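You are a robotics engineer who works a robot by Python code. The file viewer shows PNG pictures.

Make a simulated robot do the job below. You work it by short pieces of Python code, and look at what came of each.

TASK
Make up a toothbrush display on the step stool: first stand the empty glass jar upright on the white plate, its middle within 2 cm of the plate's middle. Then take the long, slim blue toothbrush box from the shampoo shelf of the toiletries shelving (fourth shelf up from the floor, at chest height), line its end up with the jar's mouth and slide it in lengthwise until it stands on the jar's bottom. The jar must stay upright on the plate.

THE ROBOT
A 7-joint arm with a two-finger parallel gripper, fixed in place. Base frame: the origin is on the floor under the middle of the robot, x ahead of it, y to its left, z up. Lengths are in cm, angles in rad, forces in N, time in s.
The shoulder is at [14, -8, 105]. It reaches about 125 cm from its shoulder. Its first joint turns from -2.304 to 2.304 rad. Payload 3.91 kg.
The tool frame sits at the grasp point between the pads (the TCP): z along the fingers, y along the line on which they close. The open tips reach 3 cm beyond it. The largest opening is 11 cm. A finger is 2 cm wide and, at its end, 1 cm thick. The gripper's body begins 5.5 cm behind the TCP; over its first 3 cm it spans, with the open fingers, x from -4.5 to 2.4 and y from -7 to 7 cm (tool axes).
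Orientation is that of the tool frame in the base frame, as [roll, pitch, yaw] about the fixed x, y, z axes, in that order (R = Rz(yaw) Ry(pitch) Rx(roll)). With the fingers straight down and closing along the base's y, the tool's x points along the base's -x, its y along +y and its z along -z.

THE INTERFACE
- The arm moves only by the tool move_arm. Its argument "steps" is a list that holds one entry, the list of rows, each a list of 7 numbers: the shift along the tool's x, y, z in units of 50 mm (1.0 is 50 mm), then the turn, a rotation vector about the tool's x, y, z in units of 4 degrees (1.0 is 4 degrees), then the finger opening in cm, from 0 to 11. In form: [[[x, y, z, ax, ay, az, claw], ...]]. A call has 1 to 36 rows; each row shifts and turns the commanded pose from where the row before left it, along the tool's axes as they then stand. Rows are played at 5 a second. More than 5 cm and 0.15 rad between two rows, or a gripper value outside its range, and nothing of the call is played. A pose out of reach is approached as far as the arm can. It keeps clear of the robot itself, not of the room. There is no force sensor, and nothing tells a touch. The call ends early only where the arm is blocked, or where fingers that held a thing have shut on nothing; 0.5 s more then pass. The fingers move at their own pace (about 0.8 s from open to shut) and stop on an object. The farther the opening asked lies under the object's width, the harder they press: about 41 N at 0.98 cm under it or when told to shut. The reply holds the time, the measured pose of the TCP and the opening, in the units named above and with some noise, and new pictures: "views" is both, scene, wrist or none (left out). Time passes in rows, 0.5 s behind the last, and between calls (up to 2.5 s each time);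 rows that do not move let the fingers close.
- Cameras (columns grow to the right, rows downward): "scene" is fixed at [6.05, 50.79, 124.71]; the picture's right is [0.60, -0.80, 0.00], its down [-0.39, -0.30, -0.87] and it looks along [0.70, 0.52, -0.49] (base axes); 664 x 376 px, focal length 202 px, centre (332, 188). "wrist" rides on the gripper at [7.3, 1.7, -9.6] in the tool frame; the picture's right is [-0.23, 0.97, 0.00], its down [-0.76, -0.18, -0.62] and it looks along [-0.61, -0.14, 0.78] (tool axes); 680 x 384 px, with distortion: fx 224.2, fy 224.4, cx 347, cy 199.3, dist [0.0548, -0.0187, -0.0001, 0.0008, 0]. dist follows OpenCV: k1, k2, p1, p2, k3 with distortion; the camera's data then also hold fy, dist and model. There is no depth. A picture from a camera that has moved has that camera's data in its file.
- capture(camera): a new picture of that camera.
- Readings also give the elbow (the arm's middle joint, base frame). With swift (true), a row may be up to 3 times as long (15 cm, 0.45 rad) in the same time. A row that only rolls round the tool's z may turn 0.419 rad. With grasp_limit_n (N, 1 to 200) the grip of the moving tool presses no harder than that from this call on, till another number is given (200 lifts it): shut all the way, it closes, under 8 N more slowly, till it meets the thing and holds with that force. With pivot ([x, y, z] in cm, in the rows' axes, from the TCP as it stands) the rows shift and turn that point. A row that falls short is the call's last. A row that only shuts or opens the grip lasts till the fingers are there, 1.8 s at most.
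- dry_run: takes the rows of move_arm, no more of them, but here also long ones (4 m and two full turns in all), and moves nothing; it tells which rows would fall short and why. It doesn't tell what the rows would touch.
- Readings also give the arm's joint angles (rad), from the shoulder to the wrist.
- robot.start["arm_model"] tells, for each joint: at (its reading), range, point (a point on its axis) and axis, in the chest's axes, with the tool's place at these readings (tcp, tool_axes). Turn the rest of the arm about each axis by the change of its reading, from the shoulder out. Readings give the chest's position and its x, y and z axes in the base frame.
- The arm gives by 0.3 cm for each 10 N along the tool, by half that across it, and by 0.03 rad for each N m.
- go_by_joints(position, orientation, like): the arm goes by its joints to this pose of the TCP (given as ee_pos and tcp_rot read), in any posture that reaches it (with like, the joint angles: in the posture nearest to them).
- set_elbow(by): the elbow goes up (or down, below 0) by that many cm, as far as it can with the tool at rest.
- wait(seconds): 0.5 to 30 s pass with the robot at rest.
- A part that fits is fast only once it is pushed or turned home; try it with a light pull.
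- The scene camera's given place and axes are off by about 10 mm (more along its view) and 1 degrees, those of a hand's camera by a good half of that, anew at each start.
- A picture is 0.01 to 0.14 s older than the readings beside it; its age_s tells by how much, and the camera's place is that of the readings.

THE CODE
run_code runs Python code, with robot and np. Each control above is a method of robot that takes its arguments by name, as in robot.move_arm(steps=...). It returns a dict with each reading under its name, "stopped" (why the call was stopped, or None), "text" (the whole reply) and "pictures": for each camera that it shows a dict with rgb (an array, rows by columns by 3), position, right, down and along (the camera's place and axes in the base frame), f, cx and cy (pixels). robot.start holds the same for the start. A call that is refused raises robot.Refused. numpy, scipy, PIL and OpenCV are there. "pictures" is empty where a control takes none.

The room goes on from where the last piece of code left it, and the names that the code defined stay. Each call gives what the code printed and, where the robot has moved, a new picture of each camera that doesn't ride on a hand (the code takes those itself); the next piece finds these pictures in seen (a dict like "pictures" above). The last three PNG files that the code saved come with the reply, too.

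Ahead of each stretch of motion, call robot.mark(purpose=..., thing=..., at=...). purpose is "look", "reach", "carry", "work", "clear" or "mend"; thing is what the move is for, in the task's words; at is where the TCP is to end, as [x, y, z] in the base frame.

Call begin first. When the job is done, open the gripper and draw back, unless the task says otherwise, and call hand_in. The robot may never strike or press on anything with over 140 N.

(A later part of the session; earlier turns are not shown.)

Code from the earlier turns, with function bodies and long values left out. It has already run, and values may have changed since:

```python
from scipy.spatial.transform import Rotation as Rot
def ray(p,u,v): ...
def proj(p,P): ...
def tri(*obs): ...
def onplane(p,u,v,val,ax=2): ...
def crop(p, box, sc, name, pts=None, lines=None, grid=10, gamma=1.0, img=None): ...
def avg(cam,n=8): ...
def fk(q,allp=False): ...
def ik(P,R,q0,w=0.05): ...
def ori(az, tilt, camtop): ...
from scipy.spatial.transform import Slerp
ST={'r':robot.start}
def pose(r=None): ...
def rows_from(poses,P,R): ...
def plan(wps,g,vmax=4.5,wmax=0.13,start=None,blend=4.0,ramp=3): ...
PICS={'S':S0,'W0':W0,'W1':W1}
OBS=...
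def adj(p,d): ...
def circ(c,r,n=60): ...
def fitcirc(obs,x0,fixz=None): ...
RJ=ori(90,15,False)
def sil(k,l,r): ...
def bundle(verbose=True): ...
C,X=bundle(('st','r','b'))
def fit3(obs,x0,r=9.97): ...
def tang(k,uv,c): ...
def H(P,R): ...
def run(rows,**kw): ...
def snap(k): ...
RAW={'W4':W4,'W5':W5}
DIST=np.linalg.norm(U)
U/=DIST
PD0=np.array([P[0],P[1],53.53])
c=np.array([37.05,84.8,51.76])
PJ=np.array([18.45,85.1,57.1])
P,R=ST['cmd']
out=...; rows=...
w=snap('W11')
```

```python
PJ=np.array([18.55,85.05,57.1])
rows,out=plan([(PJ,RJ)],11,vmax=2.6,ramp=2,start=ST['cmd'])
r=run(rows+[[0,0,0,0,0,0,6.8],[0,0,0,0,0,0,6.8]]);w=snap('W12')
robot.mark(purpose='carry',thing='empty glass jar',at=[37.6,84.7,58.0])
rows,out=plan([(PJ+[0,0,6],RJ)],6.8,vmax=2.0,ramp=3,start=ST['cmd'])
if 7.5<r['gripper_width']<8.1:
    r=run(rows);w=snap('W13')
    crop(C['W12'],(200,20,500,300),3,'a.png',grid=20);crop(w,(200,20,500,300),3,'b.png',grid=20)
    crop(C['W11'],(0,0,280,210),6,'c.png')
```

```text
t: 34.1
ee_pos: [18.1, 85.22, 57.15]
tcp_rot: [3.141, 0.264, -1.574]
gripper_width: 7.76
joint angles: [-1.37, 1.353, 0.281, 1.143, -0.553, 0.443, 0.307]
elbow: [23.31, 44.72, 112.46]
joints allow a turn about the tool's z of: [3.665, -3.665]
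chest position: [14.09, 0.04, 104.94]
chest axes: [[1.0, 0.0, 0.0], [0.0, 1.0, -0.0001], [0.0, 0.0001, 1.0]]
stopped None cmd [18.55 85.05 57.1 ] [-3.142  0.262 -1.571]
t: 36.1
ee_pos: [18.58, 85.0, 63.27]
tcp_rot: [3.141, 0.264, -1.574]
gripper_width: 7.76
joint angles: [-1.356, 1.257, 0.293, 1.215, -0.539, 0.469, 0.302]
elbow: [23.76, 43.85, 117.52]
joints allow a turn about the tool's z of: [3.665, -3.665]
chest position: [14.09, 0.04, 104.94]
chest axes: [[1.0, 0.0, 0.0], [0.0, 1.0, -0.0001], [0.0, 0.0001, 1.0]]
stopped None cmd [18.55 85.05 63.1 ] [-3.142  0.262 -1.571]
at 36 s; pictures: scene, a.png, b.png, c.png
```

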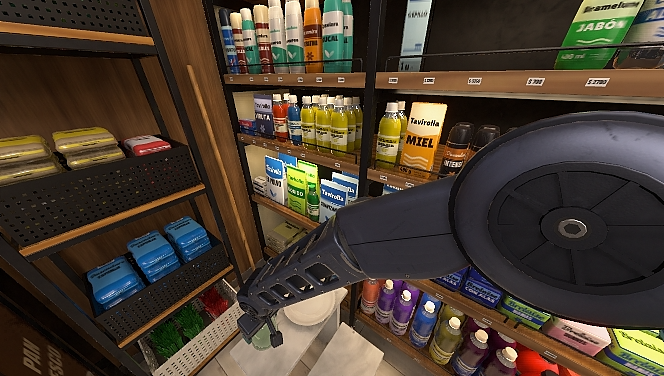

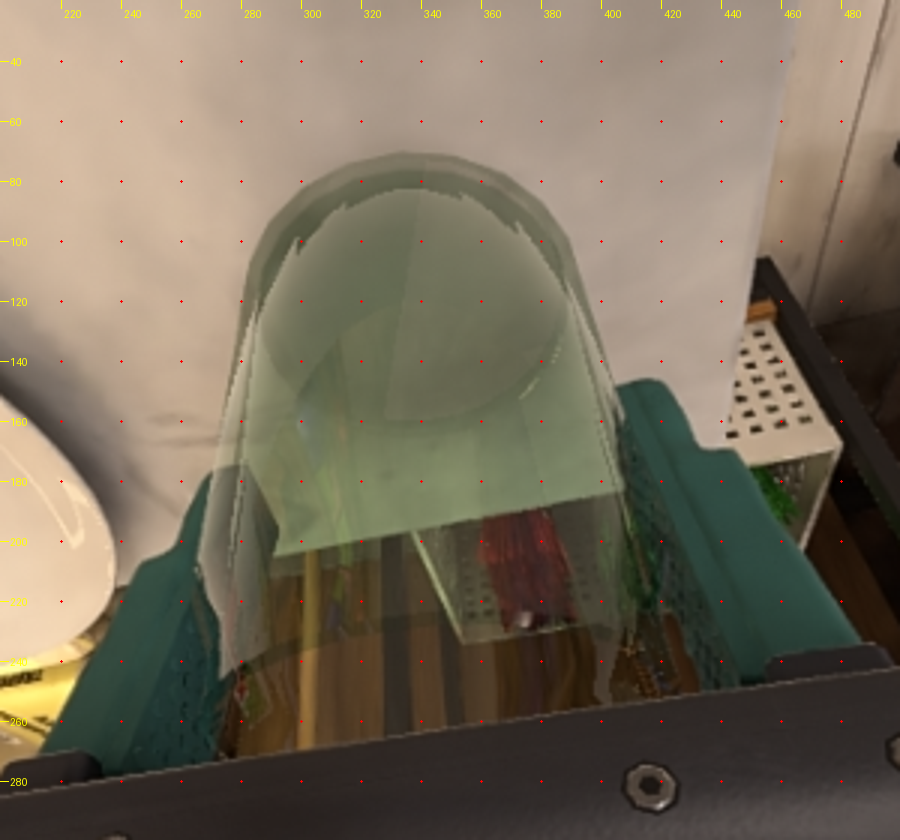

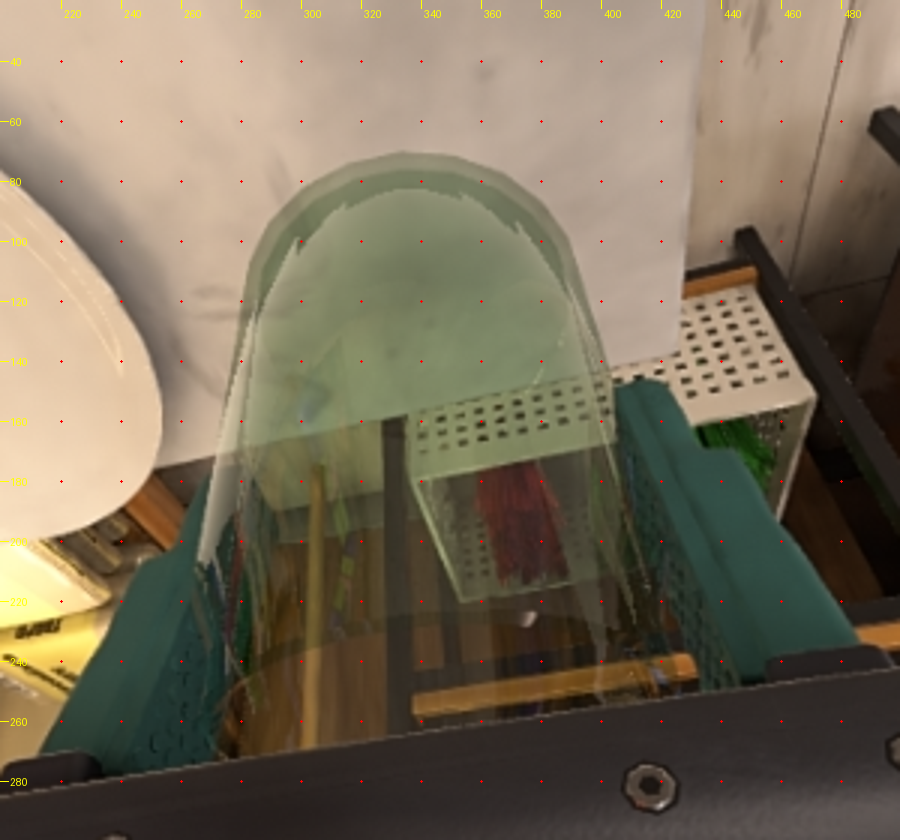

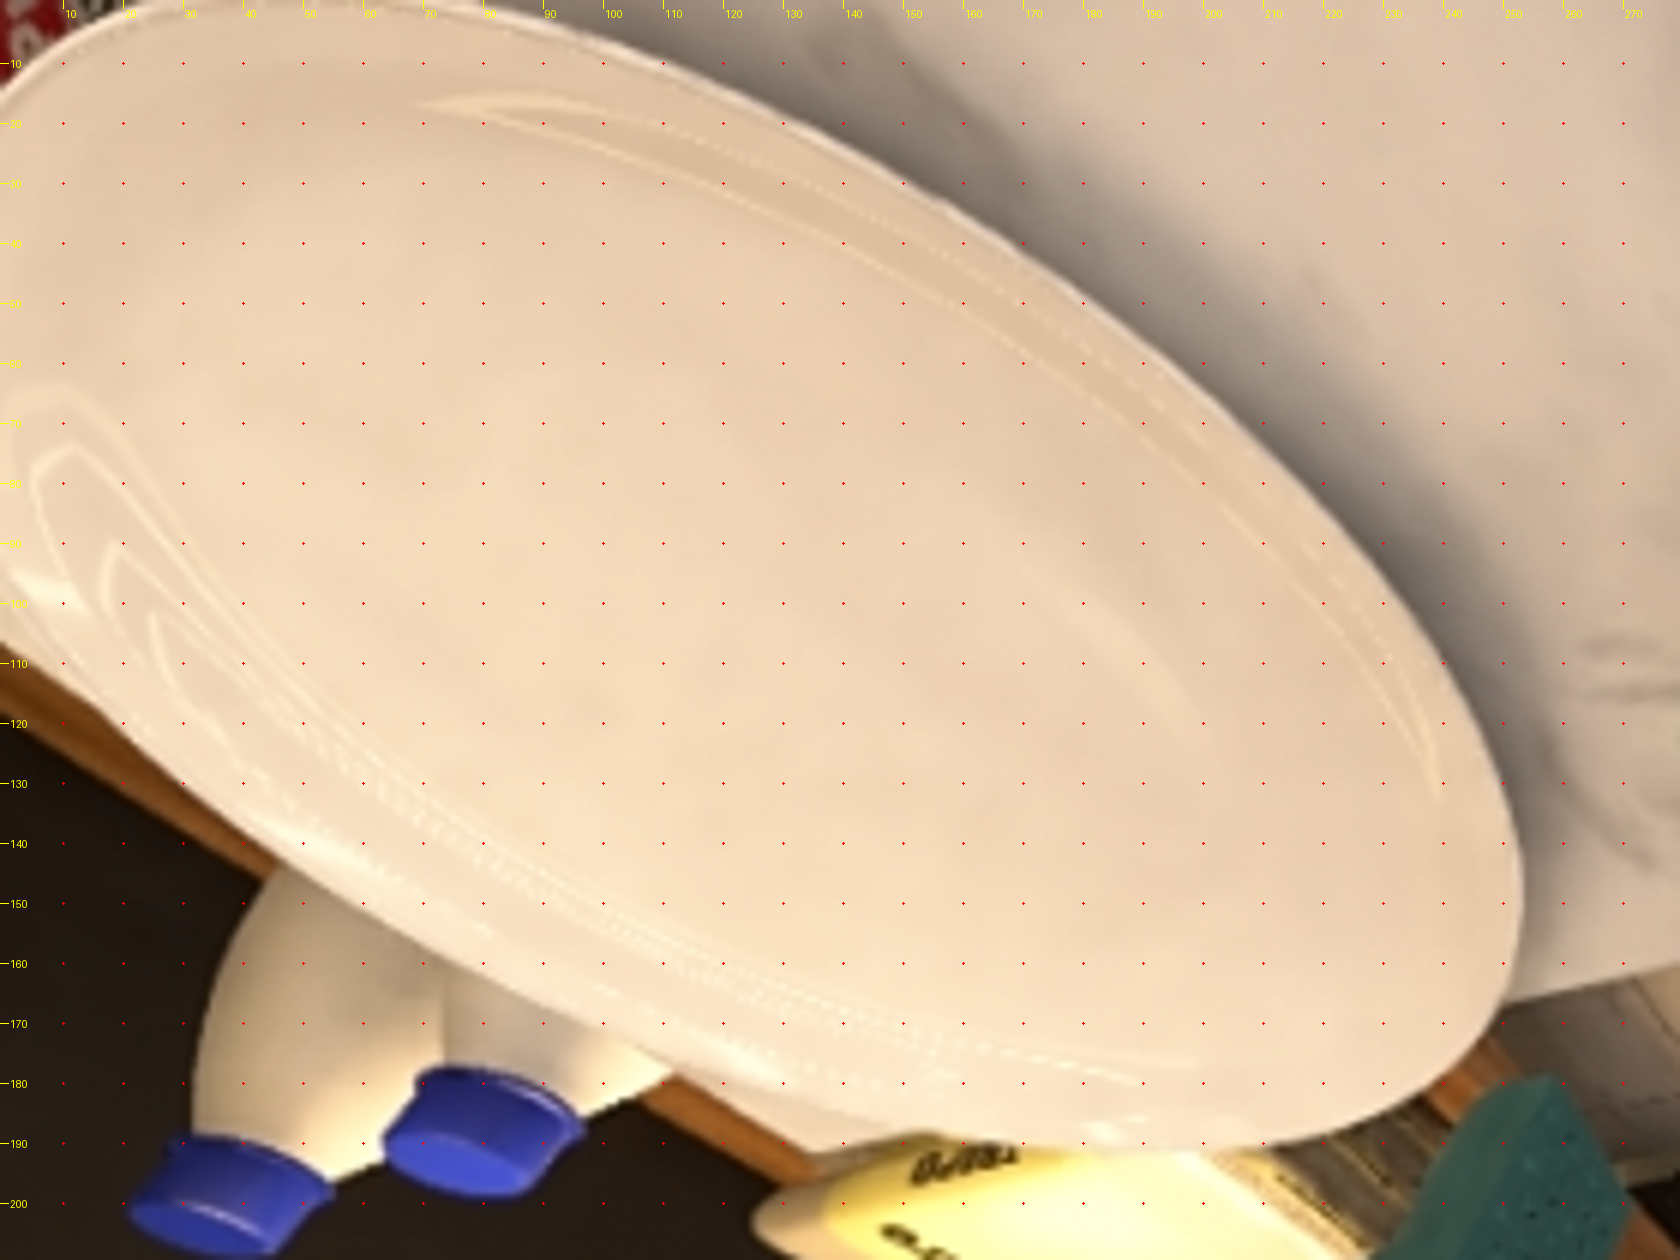

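```python
PL11={'W11':[(0,14),(22,0),(95,4.7),(130,19.5),(170,41.7),(200,64.5),(230,95),(245,119),(253.3,147),(249,168),(230,186.3),(195,191),(90,166.7),(60,151),(30,129.7)]}
pl=fitcirc(PL11,[38,85,51,10],51.77);print(pl)
PC=pl[0][:2]
PP=np.array([PC[0]-.05,PC[1]-.25,57.7])
rows,out=plan([([PP[0],PP[1],63.0],RJ),([PP[0],PP[1],59.2],RJ)],6.8,vmax=2.4,blend=2.0,ramp=3,start=ST['cmd'])
rows+=rows_from([(PP+[0,0,z],RJ,6.8) for z in (.8,.3,0)],*out[-1][:2])
r=run(rows);w=snap('W14')
crop(w,(0,0,680,384),2,'w14.png',grid=20,lines=[circ(pl[0],9.97)[:36],circ([*PC,51.1],4)])
```

```text
(array([37.46, 84.86, 51.77,  9.94]), np.float64(0.25))
t: 39.5
ee_pos: [37.33, 84.76, 57.75]
tcp_rot: [3.141, 0.264, -1.574]
gripper_width: 7.76
joint angles: [-1.121, 1.398, 0.384, 1.052, -0.564, 0.52, 0.042]
elbow: [35.93, 41.47, 109.89]
joints allow a turn about the tool's z of: [3.84, -3.316]
chest position: [14.09, 0.04, 104.94]
chest axes: [[1.0, 0.0, -0.0001], [0.0, 1.0, -0.0001], [0.0001, 0.0001, 1.0]]
stopped None cmd [37.41 84.61 57.7 ] [-3.142  0.262 -1.571]
at 40 s; pictures: scene, w14.png
```

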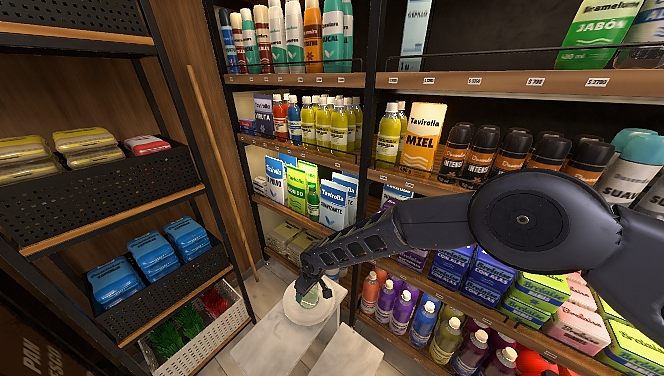

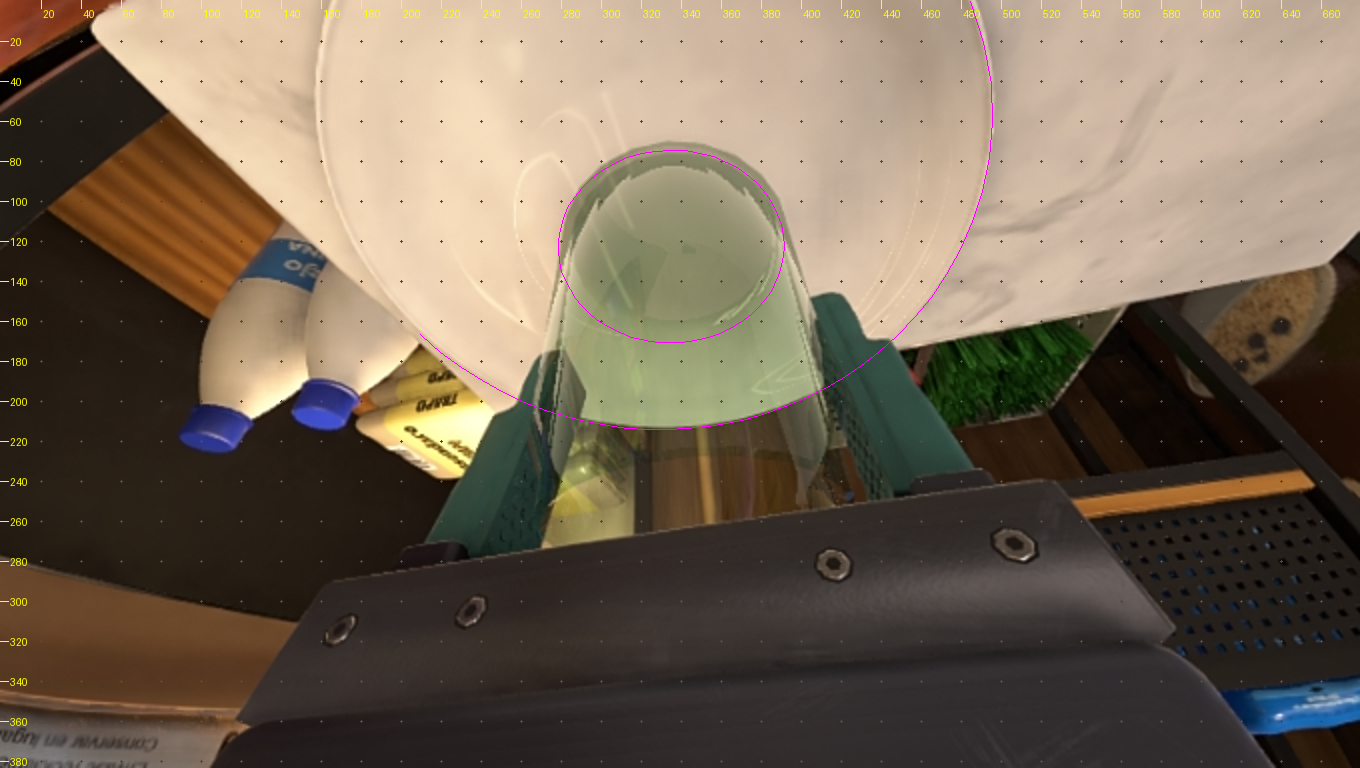

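```python
P,R=ST['cmd']
r=run(rows_from([(P+[0,0,-.3],R,6.8)],P,R))
q=np.array(r['joint angles'])
for name,P,R in [('up',[35,80,72],RJ),('m1',[33,72,100],(Slerp([0,1],Rot.from_matrix([RJ,ori(15,70,True)]))(.45)).as_matrix()),('m2',[36,68,122],(Slerp([0,1],Rot.from_matrix([RJ,ori(15,70,True)]))(.75)).as_matrix()),('preshelf',[42,64,142],ori(15,70,True)),('shelf',[65,70,139],ori(15,70,True)),('ab',[37,85,90],ori(40,70,True)),('in',[37,85,66],ori(40,70,True))]:
    q,e=ik(np.array(P),R,q);print(name,q.round(2),round(e,2),fk(q,True)[2][[3,5]].round(0).tolist(),R[:,2].round(2))
print('box',[onplane(C['S'],*q_,65,0) for q_ in [(397.5,71),(419,71),(407,0),(431.5,0)]], onplane(C['S'],400,71,60.3,0),onplane(C['S'],400,56.5,61,0))
```

```text
t: 40.0
ee_pos: [37.35, 84.75, 57.75]
tcp_rot: [3.139, 0.264, -1.576]
gripper_width: 7.76
joint angles: [-1.119, 1.398, 0.386, 1.052, -0.564, 0.518, 0.042]
elbow: [36.03, 41.41, 110.04]
joints allow a turn about the tool's z of: [3.84, -3.316]
chest position: [14.09, 0.03, 104.94]
chest axes: [[1.0, 0.0, 0.0], [0.0, 1.0, 0.0001], [0.0, -0.0001, 1.0]]
stopped None cmd [37.41 84.61 57.4 ] [-3.142  0.262 -1.571]
up [-1.09  1.11  0.38  1.37 -0.55  0.5   0.11] 0.0 [[36.0, 37.0, 125.0], [35.0, 75.0, 92.0]] [ 0.    0.26 -0.97]
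m1 [-1.26  0.71  0.3   1.51 -0.85  1.1  -0.34] 0.0 [[24.0, 29.0, 143.0], [23.0, 72.0, 118.0]] [ 0.51 -0.02 -0.86]
m2 [-1.3   0.48  0.27  1.55 -1.12  1.3  -0.89] 0.0 [[20.0, 20.0, 151.0], [20.0, 67.0, 134.0]] [ 0.8   0.05 -0.59]
preshelf [-1.24  0.26  0.24  1.55 -1.35  1.17 -1.46] 0.0 [[19.0, 10.0, 156.0], [23.0, 59.0, 149.0]] [ 0.91  0.24 -0.34]
shelf [-1.04  0.51  0.19  1.24 -1.35  0.93 -1.61] 0.0 [[29.0, 18.0, 150.0], [46.0, 65.0, 146.0]] [ 0.91  0.24 -0.34]
ab [-1.27  0.97  0.3   1.52 -2.12  0.96 -0.75] 0.0 [[27.0, 37.0, 132.0], [22.0, 73.0, 97.0]] [ 0.72  0.6  -0.34]
in [-1.31  1.33  0.24  1.34 -2.28  1.03 -0.56] 0.0 [[27.0, 44.0, 114.0], [22.0, 73.0, 73.0]] [ 0.72  0.6  -0.34]
box [array([ 65.  ,  72.44, 126.49]), array([ 65.  ,  66.9 , 126.42]), array([ 65.  ,  72.44, 140.6 ]), array([ 65.  ,  66.94, 139.78])] [ 60.3   70.01 126.41] [ 61.    70.76 129.42]
at 40 s; pictures: scene
```

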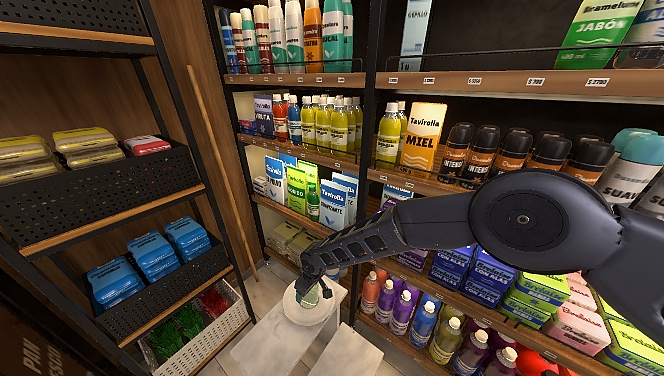

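```python
robot.mark(purpose='clear',thing='empty glass jar',at=[37.2,82.5,70])
P,R=ST['cmd']
rows0=rows_from([(P+[0,0,.25],R,6.8),(P+[0,0,.25],R,10.5)],P,R)
rows,out=plan([([37.2,82.5,70],RJ)],10.5,vmax=3.2,ramp=2,start=(P+[0,0,.25],R))
r=run(rows0+rows);w=snap('W15')
JC=np.array([37.4,84.85])
crop(w,(180,0,500,220),5,'w15.png',grid=10,lines=[circ(pl[0],9.97),circ([*JC,50.9],4),circ([*JC,60.9],3.5)])
crop(C['S15'],(270,260,350,335),12,'s15.png',lines=[circ(pl[0],9.97),circ([*JC,50.9],4),circ([*JC,60.9],3.5)])
crop(C['S'],(190,0,380,100),7,'s0b.png',gamma=.5)
print(onplane(C['S'],215,0,60.3,0))
```

```text
t: 42.4
ee_pos: [37.17, 82.55, 69.91]
tcp_rot: [3.139, 0.268, -1.576]
gripper_width: 10.46
joint angles: [-1.086, 1.183, 0.393, 1.251, -0.536, 0.538, 0.065]
elbow: [36.84, 38.5, 121.73]
joints allow a turn about the tool's z of: [3.84, -3.316]
chest position: [14.09, 0.04, 104.94]
chest axes: [[1.0, 0.0, 0.0], [0.0, 1.0, -0.0001], [0.0, 0.0001, 1.0]]
stopped None cmd [37.2 82.5 70. ] [ 3.142  0.262 -1.571]
[ 60.3  145.76 150.68]
at 42 s; pictures: scene, w15.png, s15.png, s0b.png
```

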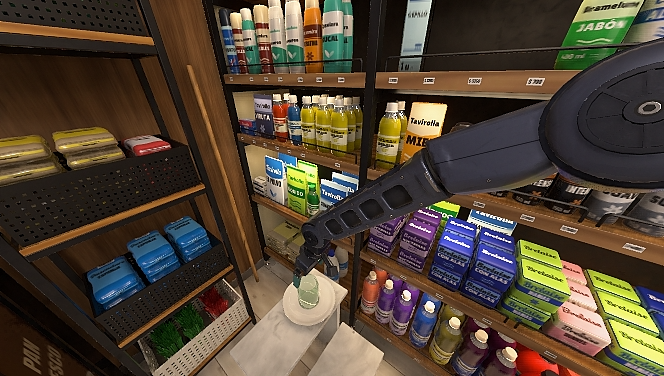

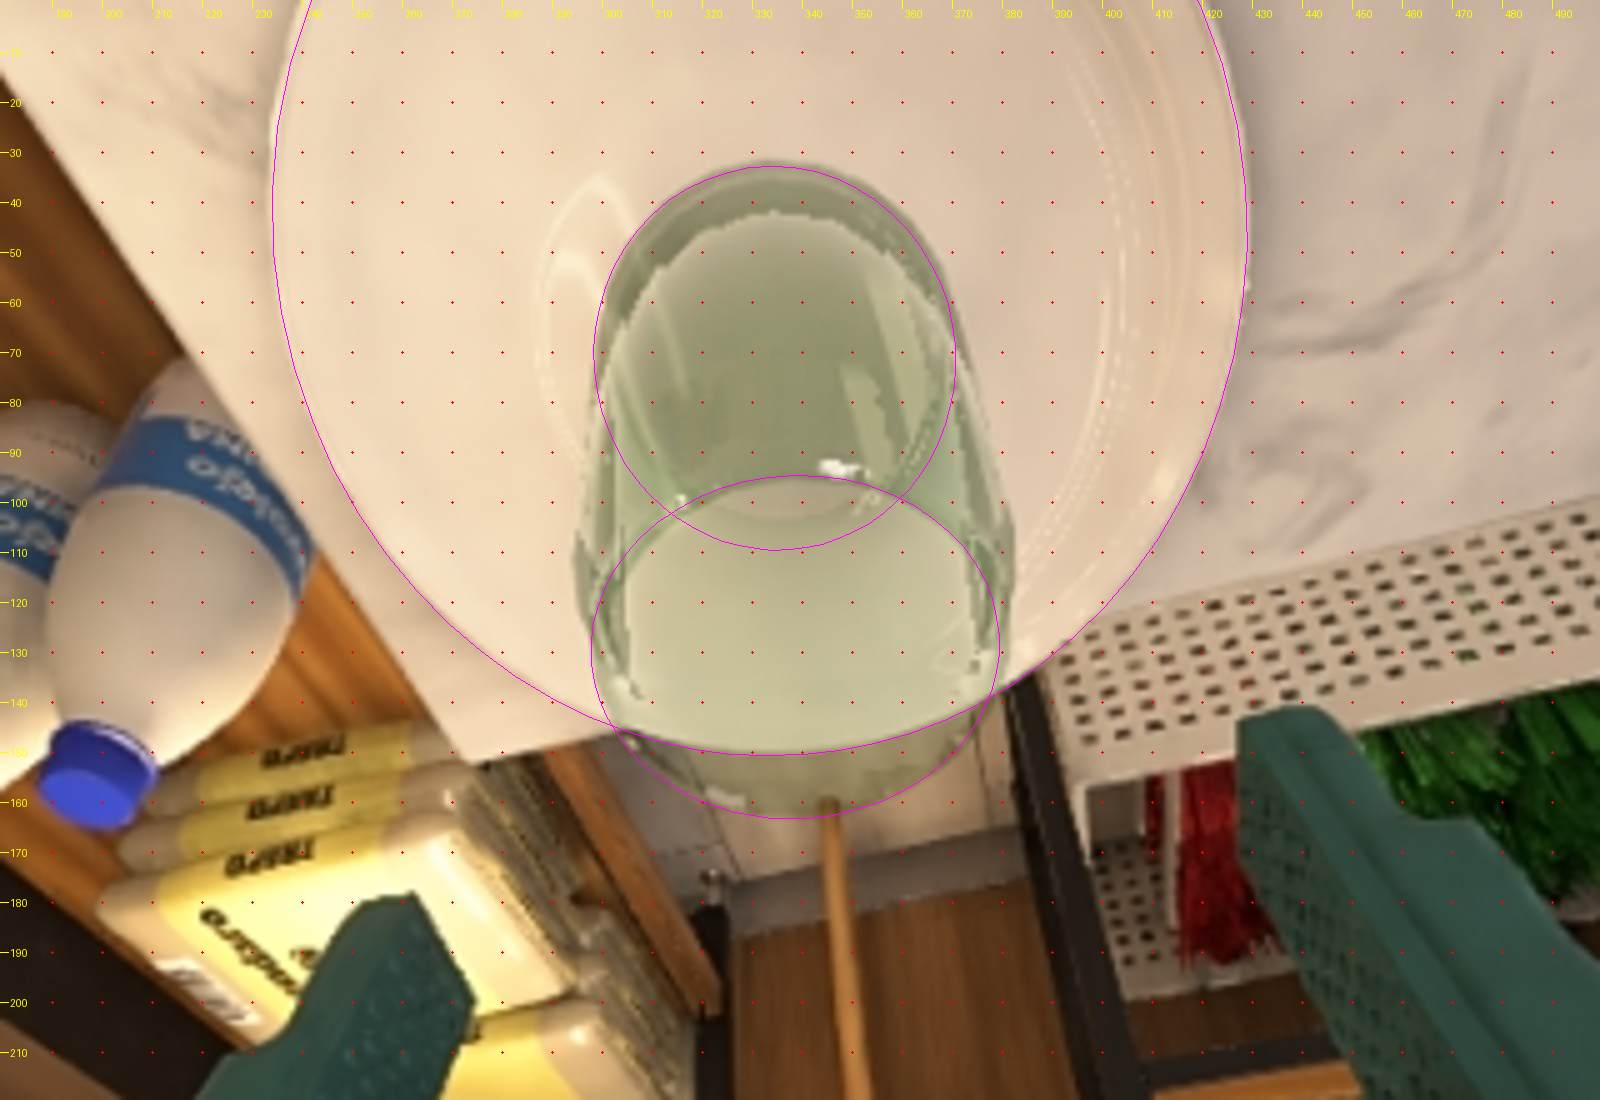

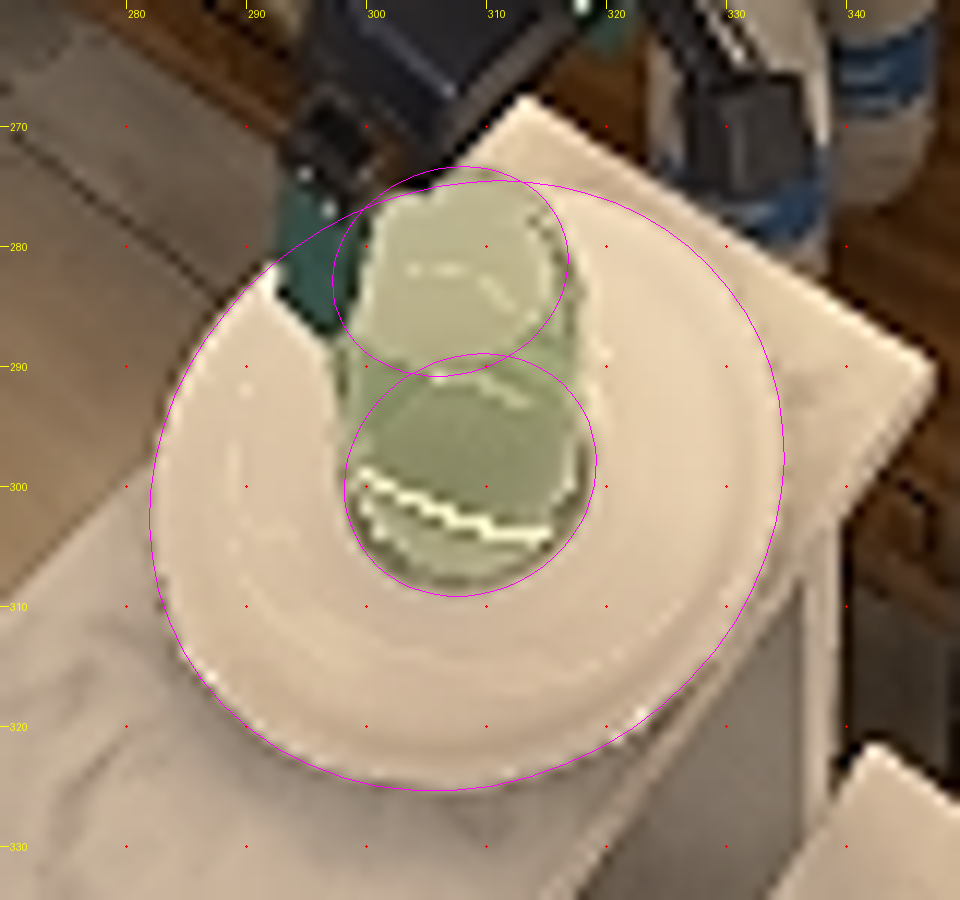

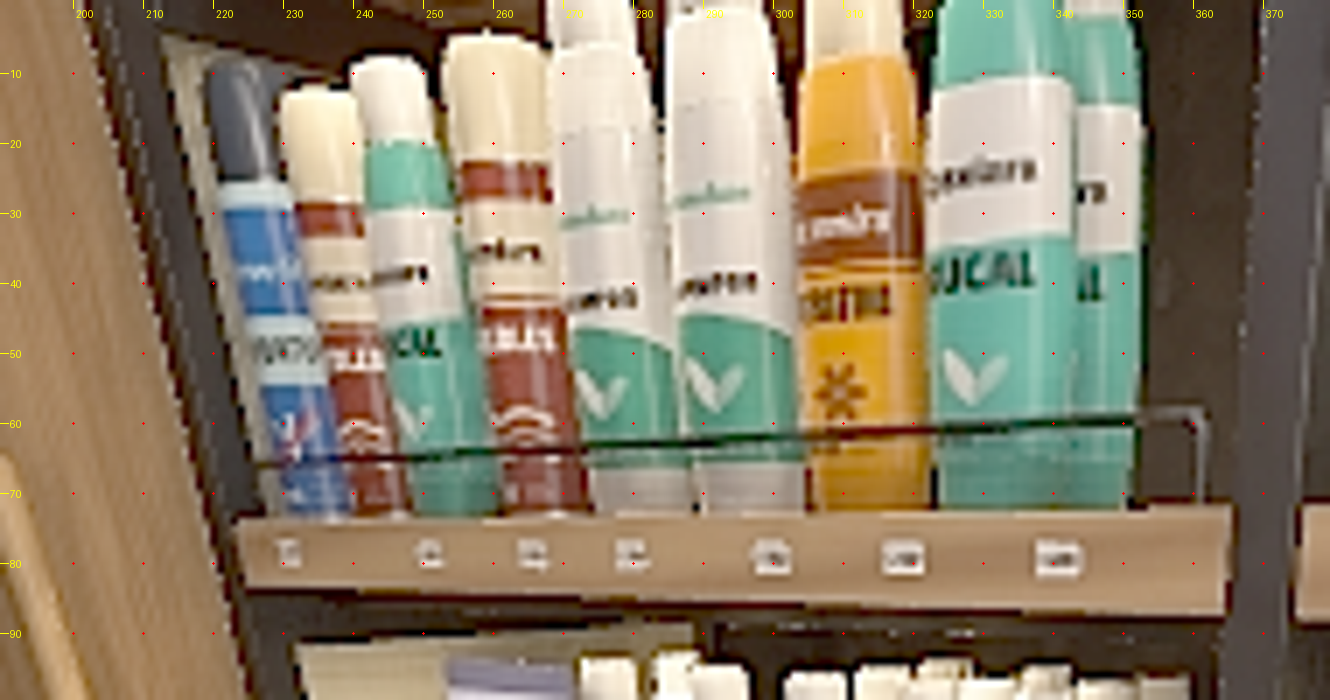

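```python
robot.mark(purpose='reach',thing='blue toothbrush box',at=[65,69.7,140])
RB=ori(3,88,True)
rows,out=plan([([36,80,80],Slerp([0,1],Rot.from_matrix([RJ,RB]))(.12).as_matrix()),([42,66,144.5],RB)],8.5,vmax=4.6,ramp=3,start=ST['cmd'])
d=robot.dry_run(steps=[rows]);print(len(rows),d['text'])
if 'every row is in reach' in d['text']:
    r=run(rows);w=snap('W16')
    crop(w,(0,0,680,384),2,'w16.png',grid=20,gamma=.7)
```

```text
20 every row is in reach
t: 46.8
ee_pos: [42.02, 65.78, 144.5]
tcp_rot: [3.107, -1.531, 0.085]
gripper_width: 8.47
joint angles: [-1.401, 0.372, 0.091, 1.461, -1.599, 1.435, -1.316]
elbow: [17.42, 15.47, 153.75]
joints allow a turn about the tool's z of: [4.189, -1.571]
chest position: [14.09, 0.03, 104.94]
chest axes: [[1.0, 0.0, 0.0], [0.0, 1.0, 0.0], [0.0, 0.0, 1.0]]
stopped None cmd [ 42.   66.  144.5] [ 3.142 -1.536  0.052]
at 47 s; pictures: scene, w16.png
```

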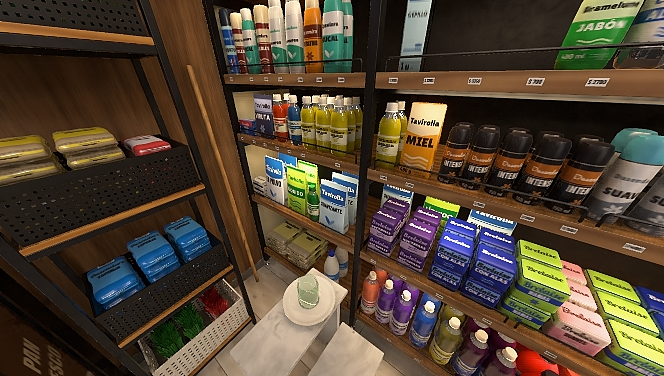

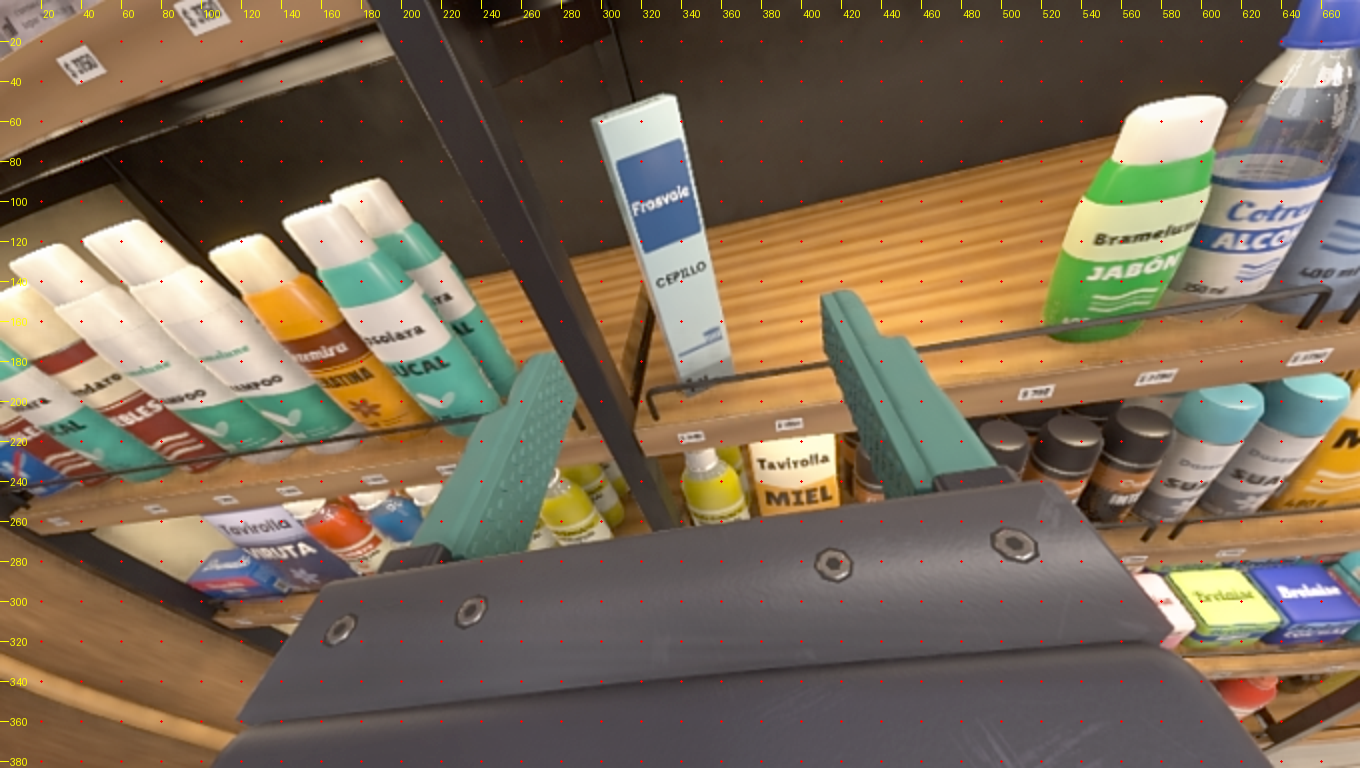

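```python
crop(w,(160,0,380,130),7,'a.png',gamma=.45)
crop(w,(290,110,420,235),9,'b.png',gamma=.8)
crop(C['S16'],(360,0,664,110),6,'c.png',gamma=.7)
```

```text
at 47 s; pictures: a.png, b.png, c.png
```

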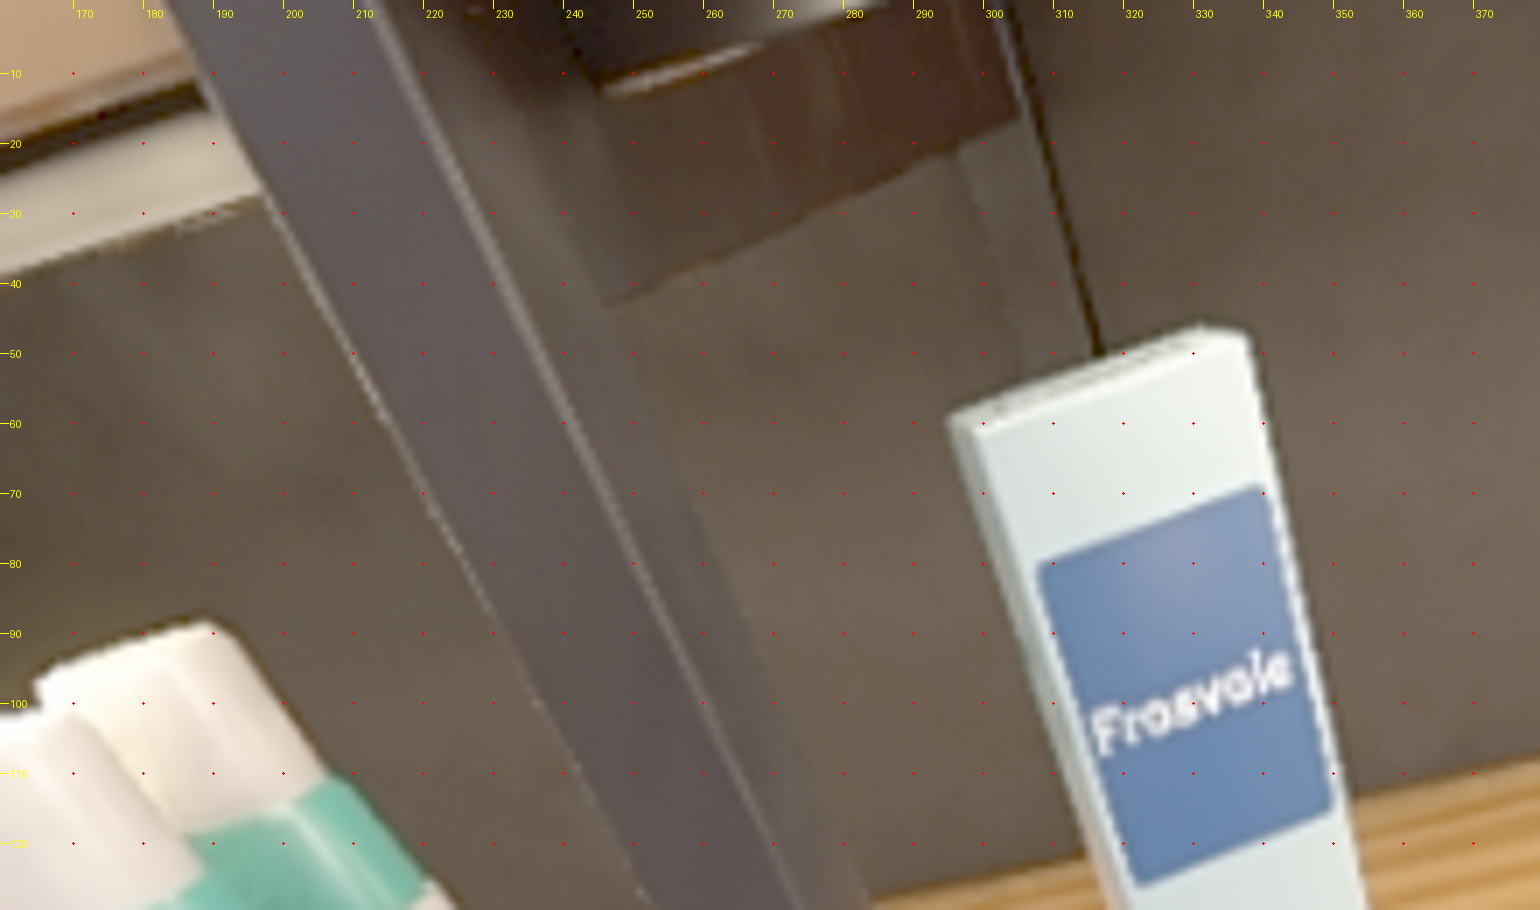

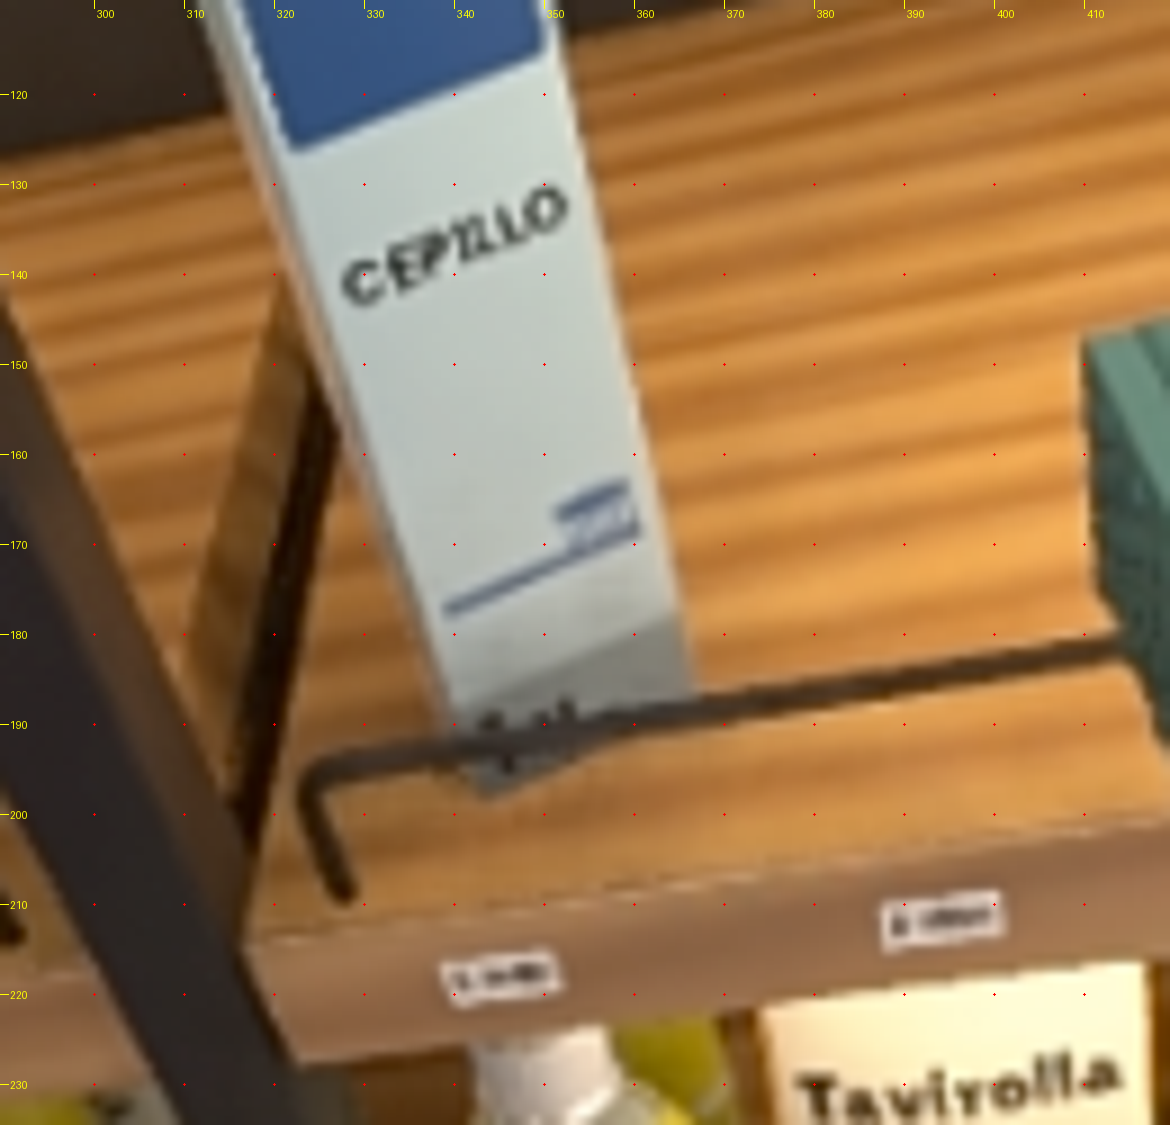

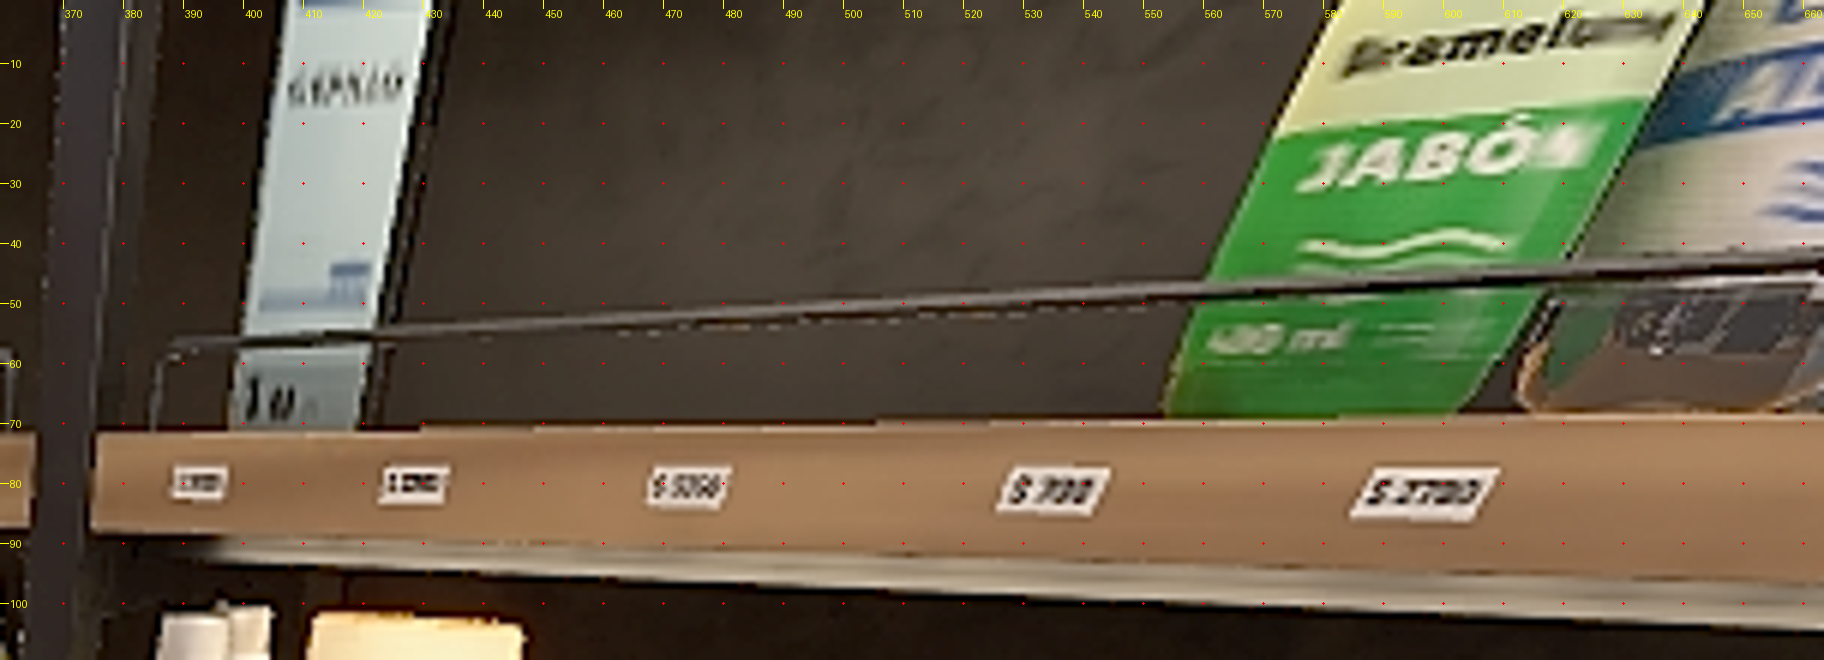

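```python
PICS['W16']=RAW['W16'];PICS['W15']=RAW['W15']
OBS['st2']['W15']=(273,152.5);OBS['cf']['W15']=(322,175.5);OBS['bf']['W15']=(345.3,159.3)
OBS['t40']={'S':(392.7,79.9),'W16':(345.3,217.8)}
OBS['t41']={'S':(428.5,80.2),'W16':(394.3,211.7)}
OBS['t43']={'S':(535,81.2),'W16':(517.7,196)}
OBS['t44']={'S':(596.8,81.6),'W16':(577.7,188)}
OBS['xb1']={'S':(418,44.2),'W16':(355.3,165.3)}
OBS['xb2']={'S':(402.5,50.5),'W16':(338.7,177.5)}
OBS['xb3']={'S':(409.3,2.2),'W16':(322,126.5)}
OBS['xr']={'S':(387,57.7),'W16':(324,196.3)}
OBS['xs']={'S':(375.5,71.5),'W16':(316.5,214.5)}
OBS['xt']={'S':(374.5,88),'W16':(322.5,228)}
OBS['xm1']={'S':(411.5,101.7),'W16':(374,221.5)}
OBS['xm2']={'S':(446.8,104.3),'W16':(416.5,216.5)}
GROUPS=[('st',2,.15),('lo',2,.15),('t3',2,.2),('t2',2,.2),('t4',2,.2),(('t2','t3','t4'),0,.3),(('r1','r2'),2,.5)]
C2,X=bundle(('st','x','t4'));C.update(C2);w=C['W16']
zs=X['xs'][2]
print('rail foot',onplane(w,327.8,209,zs),'rail',onplane(w,350,191.2,X['xr'][0],0),onplane(C['S'],410,55.8,X['xr'][0],0))
bl=onplane(w,343.7,198.5,zs);print('box bl',bl,onplane(w,356.5,193.2,zs),onplane(w,367.3,188.7,zs))
tl=tang('W16',(299.5,61.5),bl[:2]);print(tl)
zt=tl[0][2]
print([onplane(w,*q_,zt) for q_ in [(299.5,61.5),(338,47.8),(331.5,45.7),(294.8,58.8)]])
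print('upper shelf front lower edge (left bay)',[onplane(w,*q_,60.2,0) for q_ in [(160,17),(185,7.5),(0,83)]])
print('light strip',[[onplane(w,*q_,x_,0) for q_ in [(160,39),(197,28),(246,13.5),(285,0.5)]] for x_ in (62,64,66)])
print('strip under 4th',[[onplane(C['S'],*q_,x_,0) for q_ in [(400,93),(500,97.5),(650,104)]] for x_ in (62,64,66)],onplane(C['S'],500,91.3,60.2,0))
print('post',[onplane(w,*q_,60,0) for q_ in [(185,0),(213,0),(252,127),(273,127)]])
print('back',onplane(w,370,109.5,zs),[onplane(w,*q_,95,0) for q_ in [(246,43),(305,16.5)]])
```

```text
S [ 0.66 -0.06 -1.68  0.36  0.14  0.31] [0.18 0.23 0.14 0.14 0.15 0.11] 
W [ 0.12 -0.59 -0.16 -0.64  0.14  0.17] [0.06 0.06 0.11 0.09 0.1  0.11] 26.299787360358813
st1 [49.95 75.27 49.66] [0.25 0.16 0.26] {'S': 0.3, 'W0': 0.9, 'W1': 0.3}
st2 [49.92 94.01 49.67] [0.18 0.17 0.19] {'S': 0.8, 'W1': 0.1, 'W2': 0.1, 'W15': 0.0}
st3 [10.29 93.86 49.67] [0.14 0.19 0.25] {'S': 0.2, 'W0': 0.3, 'W1': 0.5}
st4 [20.69 90.85 49.68] [0.12 0.17 0.26] {'W1': 0.1, 'W2': 0.1}
st5 [23.79 92.11 49.72] [0.14 0.17 0.22] {'W1': 0.2, 'W2': 0.2, 'W3': 0.2}
t40 [ 60.48  71.31 124.59] [0.28 0.14 0.19] {'S': 0.1, 'W16': 0.1}
t41 [ 60.42  62.76 124.59] [0.27 0.11 0.19] {'S': 0.2, 'W16': 0.1}
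t43 [ 60.41  44.44 124.57] [0.25 0.14 0.19] {'S': 0.1, 'W16': 0.1}
t44 [ 60.43  36.91 124.59] [0.25 0.17 0.19] {'S': 0.2, 'W16': 0.3}
xb1 [ 65.05  67.98 132.09] [0.35 0.13 0.17] {'S': 0.1, 'W16': 0.0}
xb2 [ 63.98  71.11 130.94] [0.35 0.14 0.18] {'S': 0.2, 'W16': 0.1}
xb3 [ 64.26  71.23 140.04] [0.37 0.14 0.14] {'S': 0.0, 'W16': 0.0}
xr [ 61.44  73.89 129.43] [0.32 0.15 0.19] {'S': 0.1, 'W16': 0.1}
xs [ 60.38  76.09 126.46] [0.32 0.17 0.2 ] {'S': 0.4, 'W16': 0.3}
xt [ 60.56  76.16 122.63] [0.32 0.17 0.22] {'S': 0.0, 'W16': 0.0}
xm1 [ 63.4   66.75 119.55] [0.33 0.14 0.24] {'S': 0.4, 'W16': 0.3}
xm2 [ 63.49  58.54 119.44] [0.33 0.15 0.23] {'S': 1.3, 'W16': 0.9}
rail foot [ 61.39  74.07 126.46] rail [ 61.44  69.32 129.67] [ 61.44  68.24 129.57]
box bl [ 63.57  71.28 126.46] [ 64.52  68.92 126.46] [ 65.33  66.89 126.46]
(array([ 63.58,  71.26, 148.33]), np.float64(0.02))
[array([ 63.59,  71.26, 148.33]), array([ 65.72,  66.76, 148.33]), array([ 68.77,  67.85, 148.33]), array([ 66.41,  72.48, 148.33])]
upper shelf front lower edge (left bay) [array([ 60.2 ,  81.91, 154.93]), array([ 60.2 ,  79.1 , 154.99]), array([ 60.2 , 105.31, 154.54])]
light strip [[array([ 62.  ,  84.57, 153.55]), array([ 62.  ,  80.07, 153.51]), array([ 62.  ,  74.52, 153.45]), array([ 62.  ,  70.36, 153.48])], [array([ 64.  ,  86.05, 153.61]), array([ 64.  ,  81.24, 153.57]), array([ 64.  ,  75.3 , 153.51]), array([ 64.  ,  70.84, 153.54])], [array([ 66.  ,  87.53, 153.68]), array([ 66.  ,  82.41, 153.63]), array([ 66.  ,  76.08, 153.57]), array([ 66.  ,  71.33, 153.6 ])]]
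strip under 4th [[array([ 62.  ,  69.53, 121.58]), array([ 62.  ,  48.61, 121.54]), array([ 62.  ,  29.72, 121.54])], [array([ 64.  ,  70.24, 121.44]), array([ 64.  ,  48.58, 121.4 ]), array([ 64.  ,  29.02, 121.39])], [array([ 66.  ,  70.95, 121.3 ]), array([ 66.  ,  48.56, 121.26]), array([ 66.  ,  28.33, 121.25])]] [ 60.2   48.99 122.77]
post [array([ 60.  ,  78.63, 155.41]), array([ 60.  ,  76.15, 154.86]), array([ 60.  ,  78.8 , 143.49]), array([ 60.  ,  76.2 , 142.96])]
back [102.56  65.08 126.46] [array([ 95.  ,  90.12, 149.81]), array([ 95.  ,  75.31, 151.21])]
at 47 s; pictures: none, as the robot has not moved
```

```python
AZ=24.3;RB=ori(AZ,80,True);hB=np.array([np.cos(np.radians(AZ)),np.sin(np.radians(AZ)),0])
BC=np.array([65.96,69.67,139.0]);PG=BC-1.7*hB
rows,out=plan([(PG-7.0*hB+[0,0,.6],RB)],7.8,vmax=3.5,ramp=2,start=ST['cmd'])
r=run(rows);w=snap('W17')
def boxlines(c,Rb,wd,th,z0,z1):
    # Rb columns: thickness dir, width dir, up
    K=lambda a,b,z:c+Rb@np.array([a*th/2,b*wd/2,z])
    seg=lambda p,q:np.linspace(p,q,25)
    cs=[(-1,-1),(-1,1),(1,1),(1,-1)];L=[seg(K(a,b,z0),K(a,b,z1)) for a,b in cs]
    for z in (z0,z1):L+=[seg(K(*cs[i],z),K(*cs[(i+1)%4],z)) for i in range(4)]
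    return L
Rz=lambda a:Rot.from_euler('z',a,degrees=True).as_matrix()
crop(w,(180,0,500,290),4,'w17.png',grid=10,gamma=.7,lines=boxlines(np.array([65.96,69.67,0]),Rz(AZ),4.95,3,126.46,148.33))
crop(w,(260,0,420,270),5,'w17b.png',grid=10,gamma=.7)
```

```text
t: 48.4
ee_pos: [58.0, 65.81, 139.64]
tcp_rot: [-3.132, -1.393, 0.41]
gripper_width: 7.73
joint angles: [-1.143, 0.33, 0.072, 1.562, -1.663, 0.785, -1.293]
elbow: [22.73, 11.7, 154.8]
joints allow a turn about the tool's z of: [4.189, -1.571]
chest position: [14.09, 0.03, 104.94]
chest axes: [[1.0, 0.0, 0.0], [0.0, 1.0, 0.0], [0.0, 0.0, 1.0]]
stopped None cmd [ 58.03  66.09 139.6 ] [ 3.142 -1.396  0.424]
at 48 s; pictures: scene, w17.png, w17b.png
```

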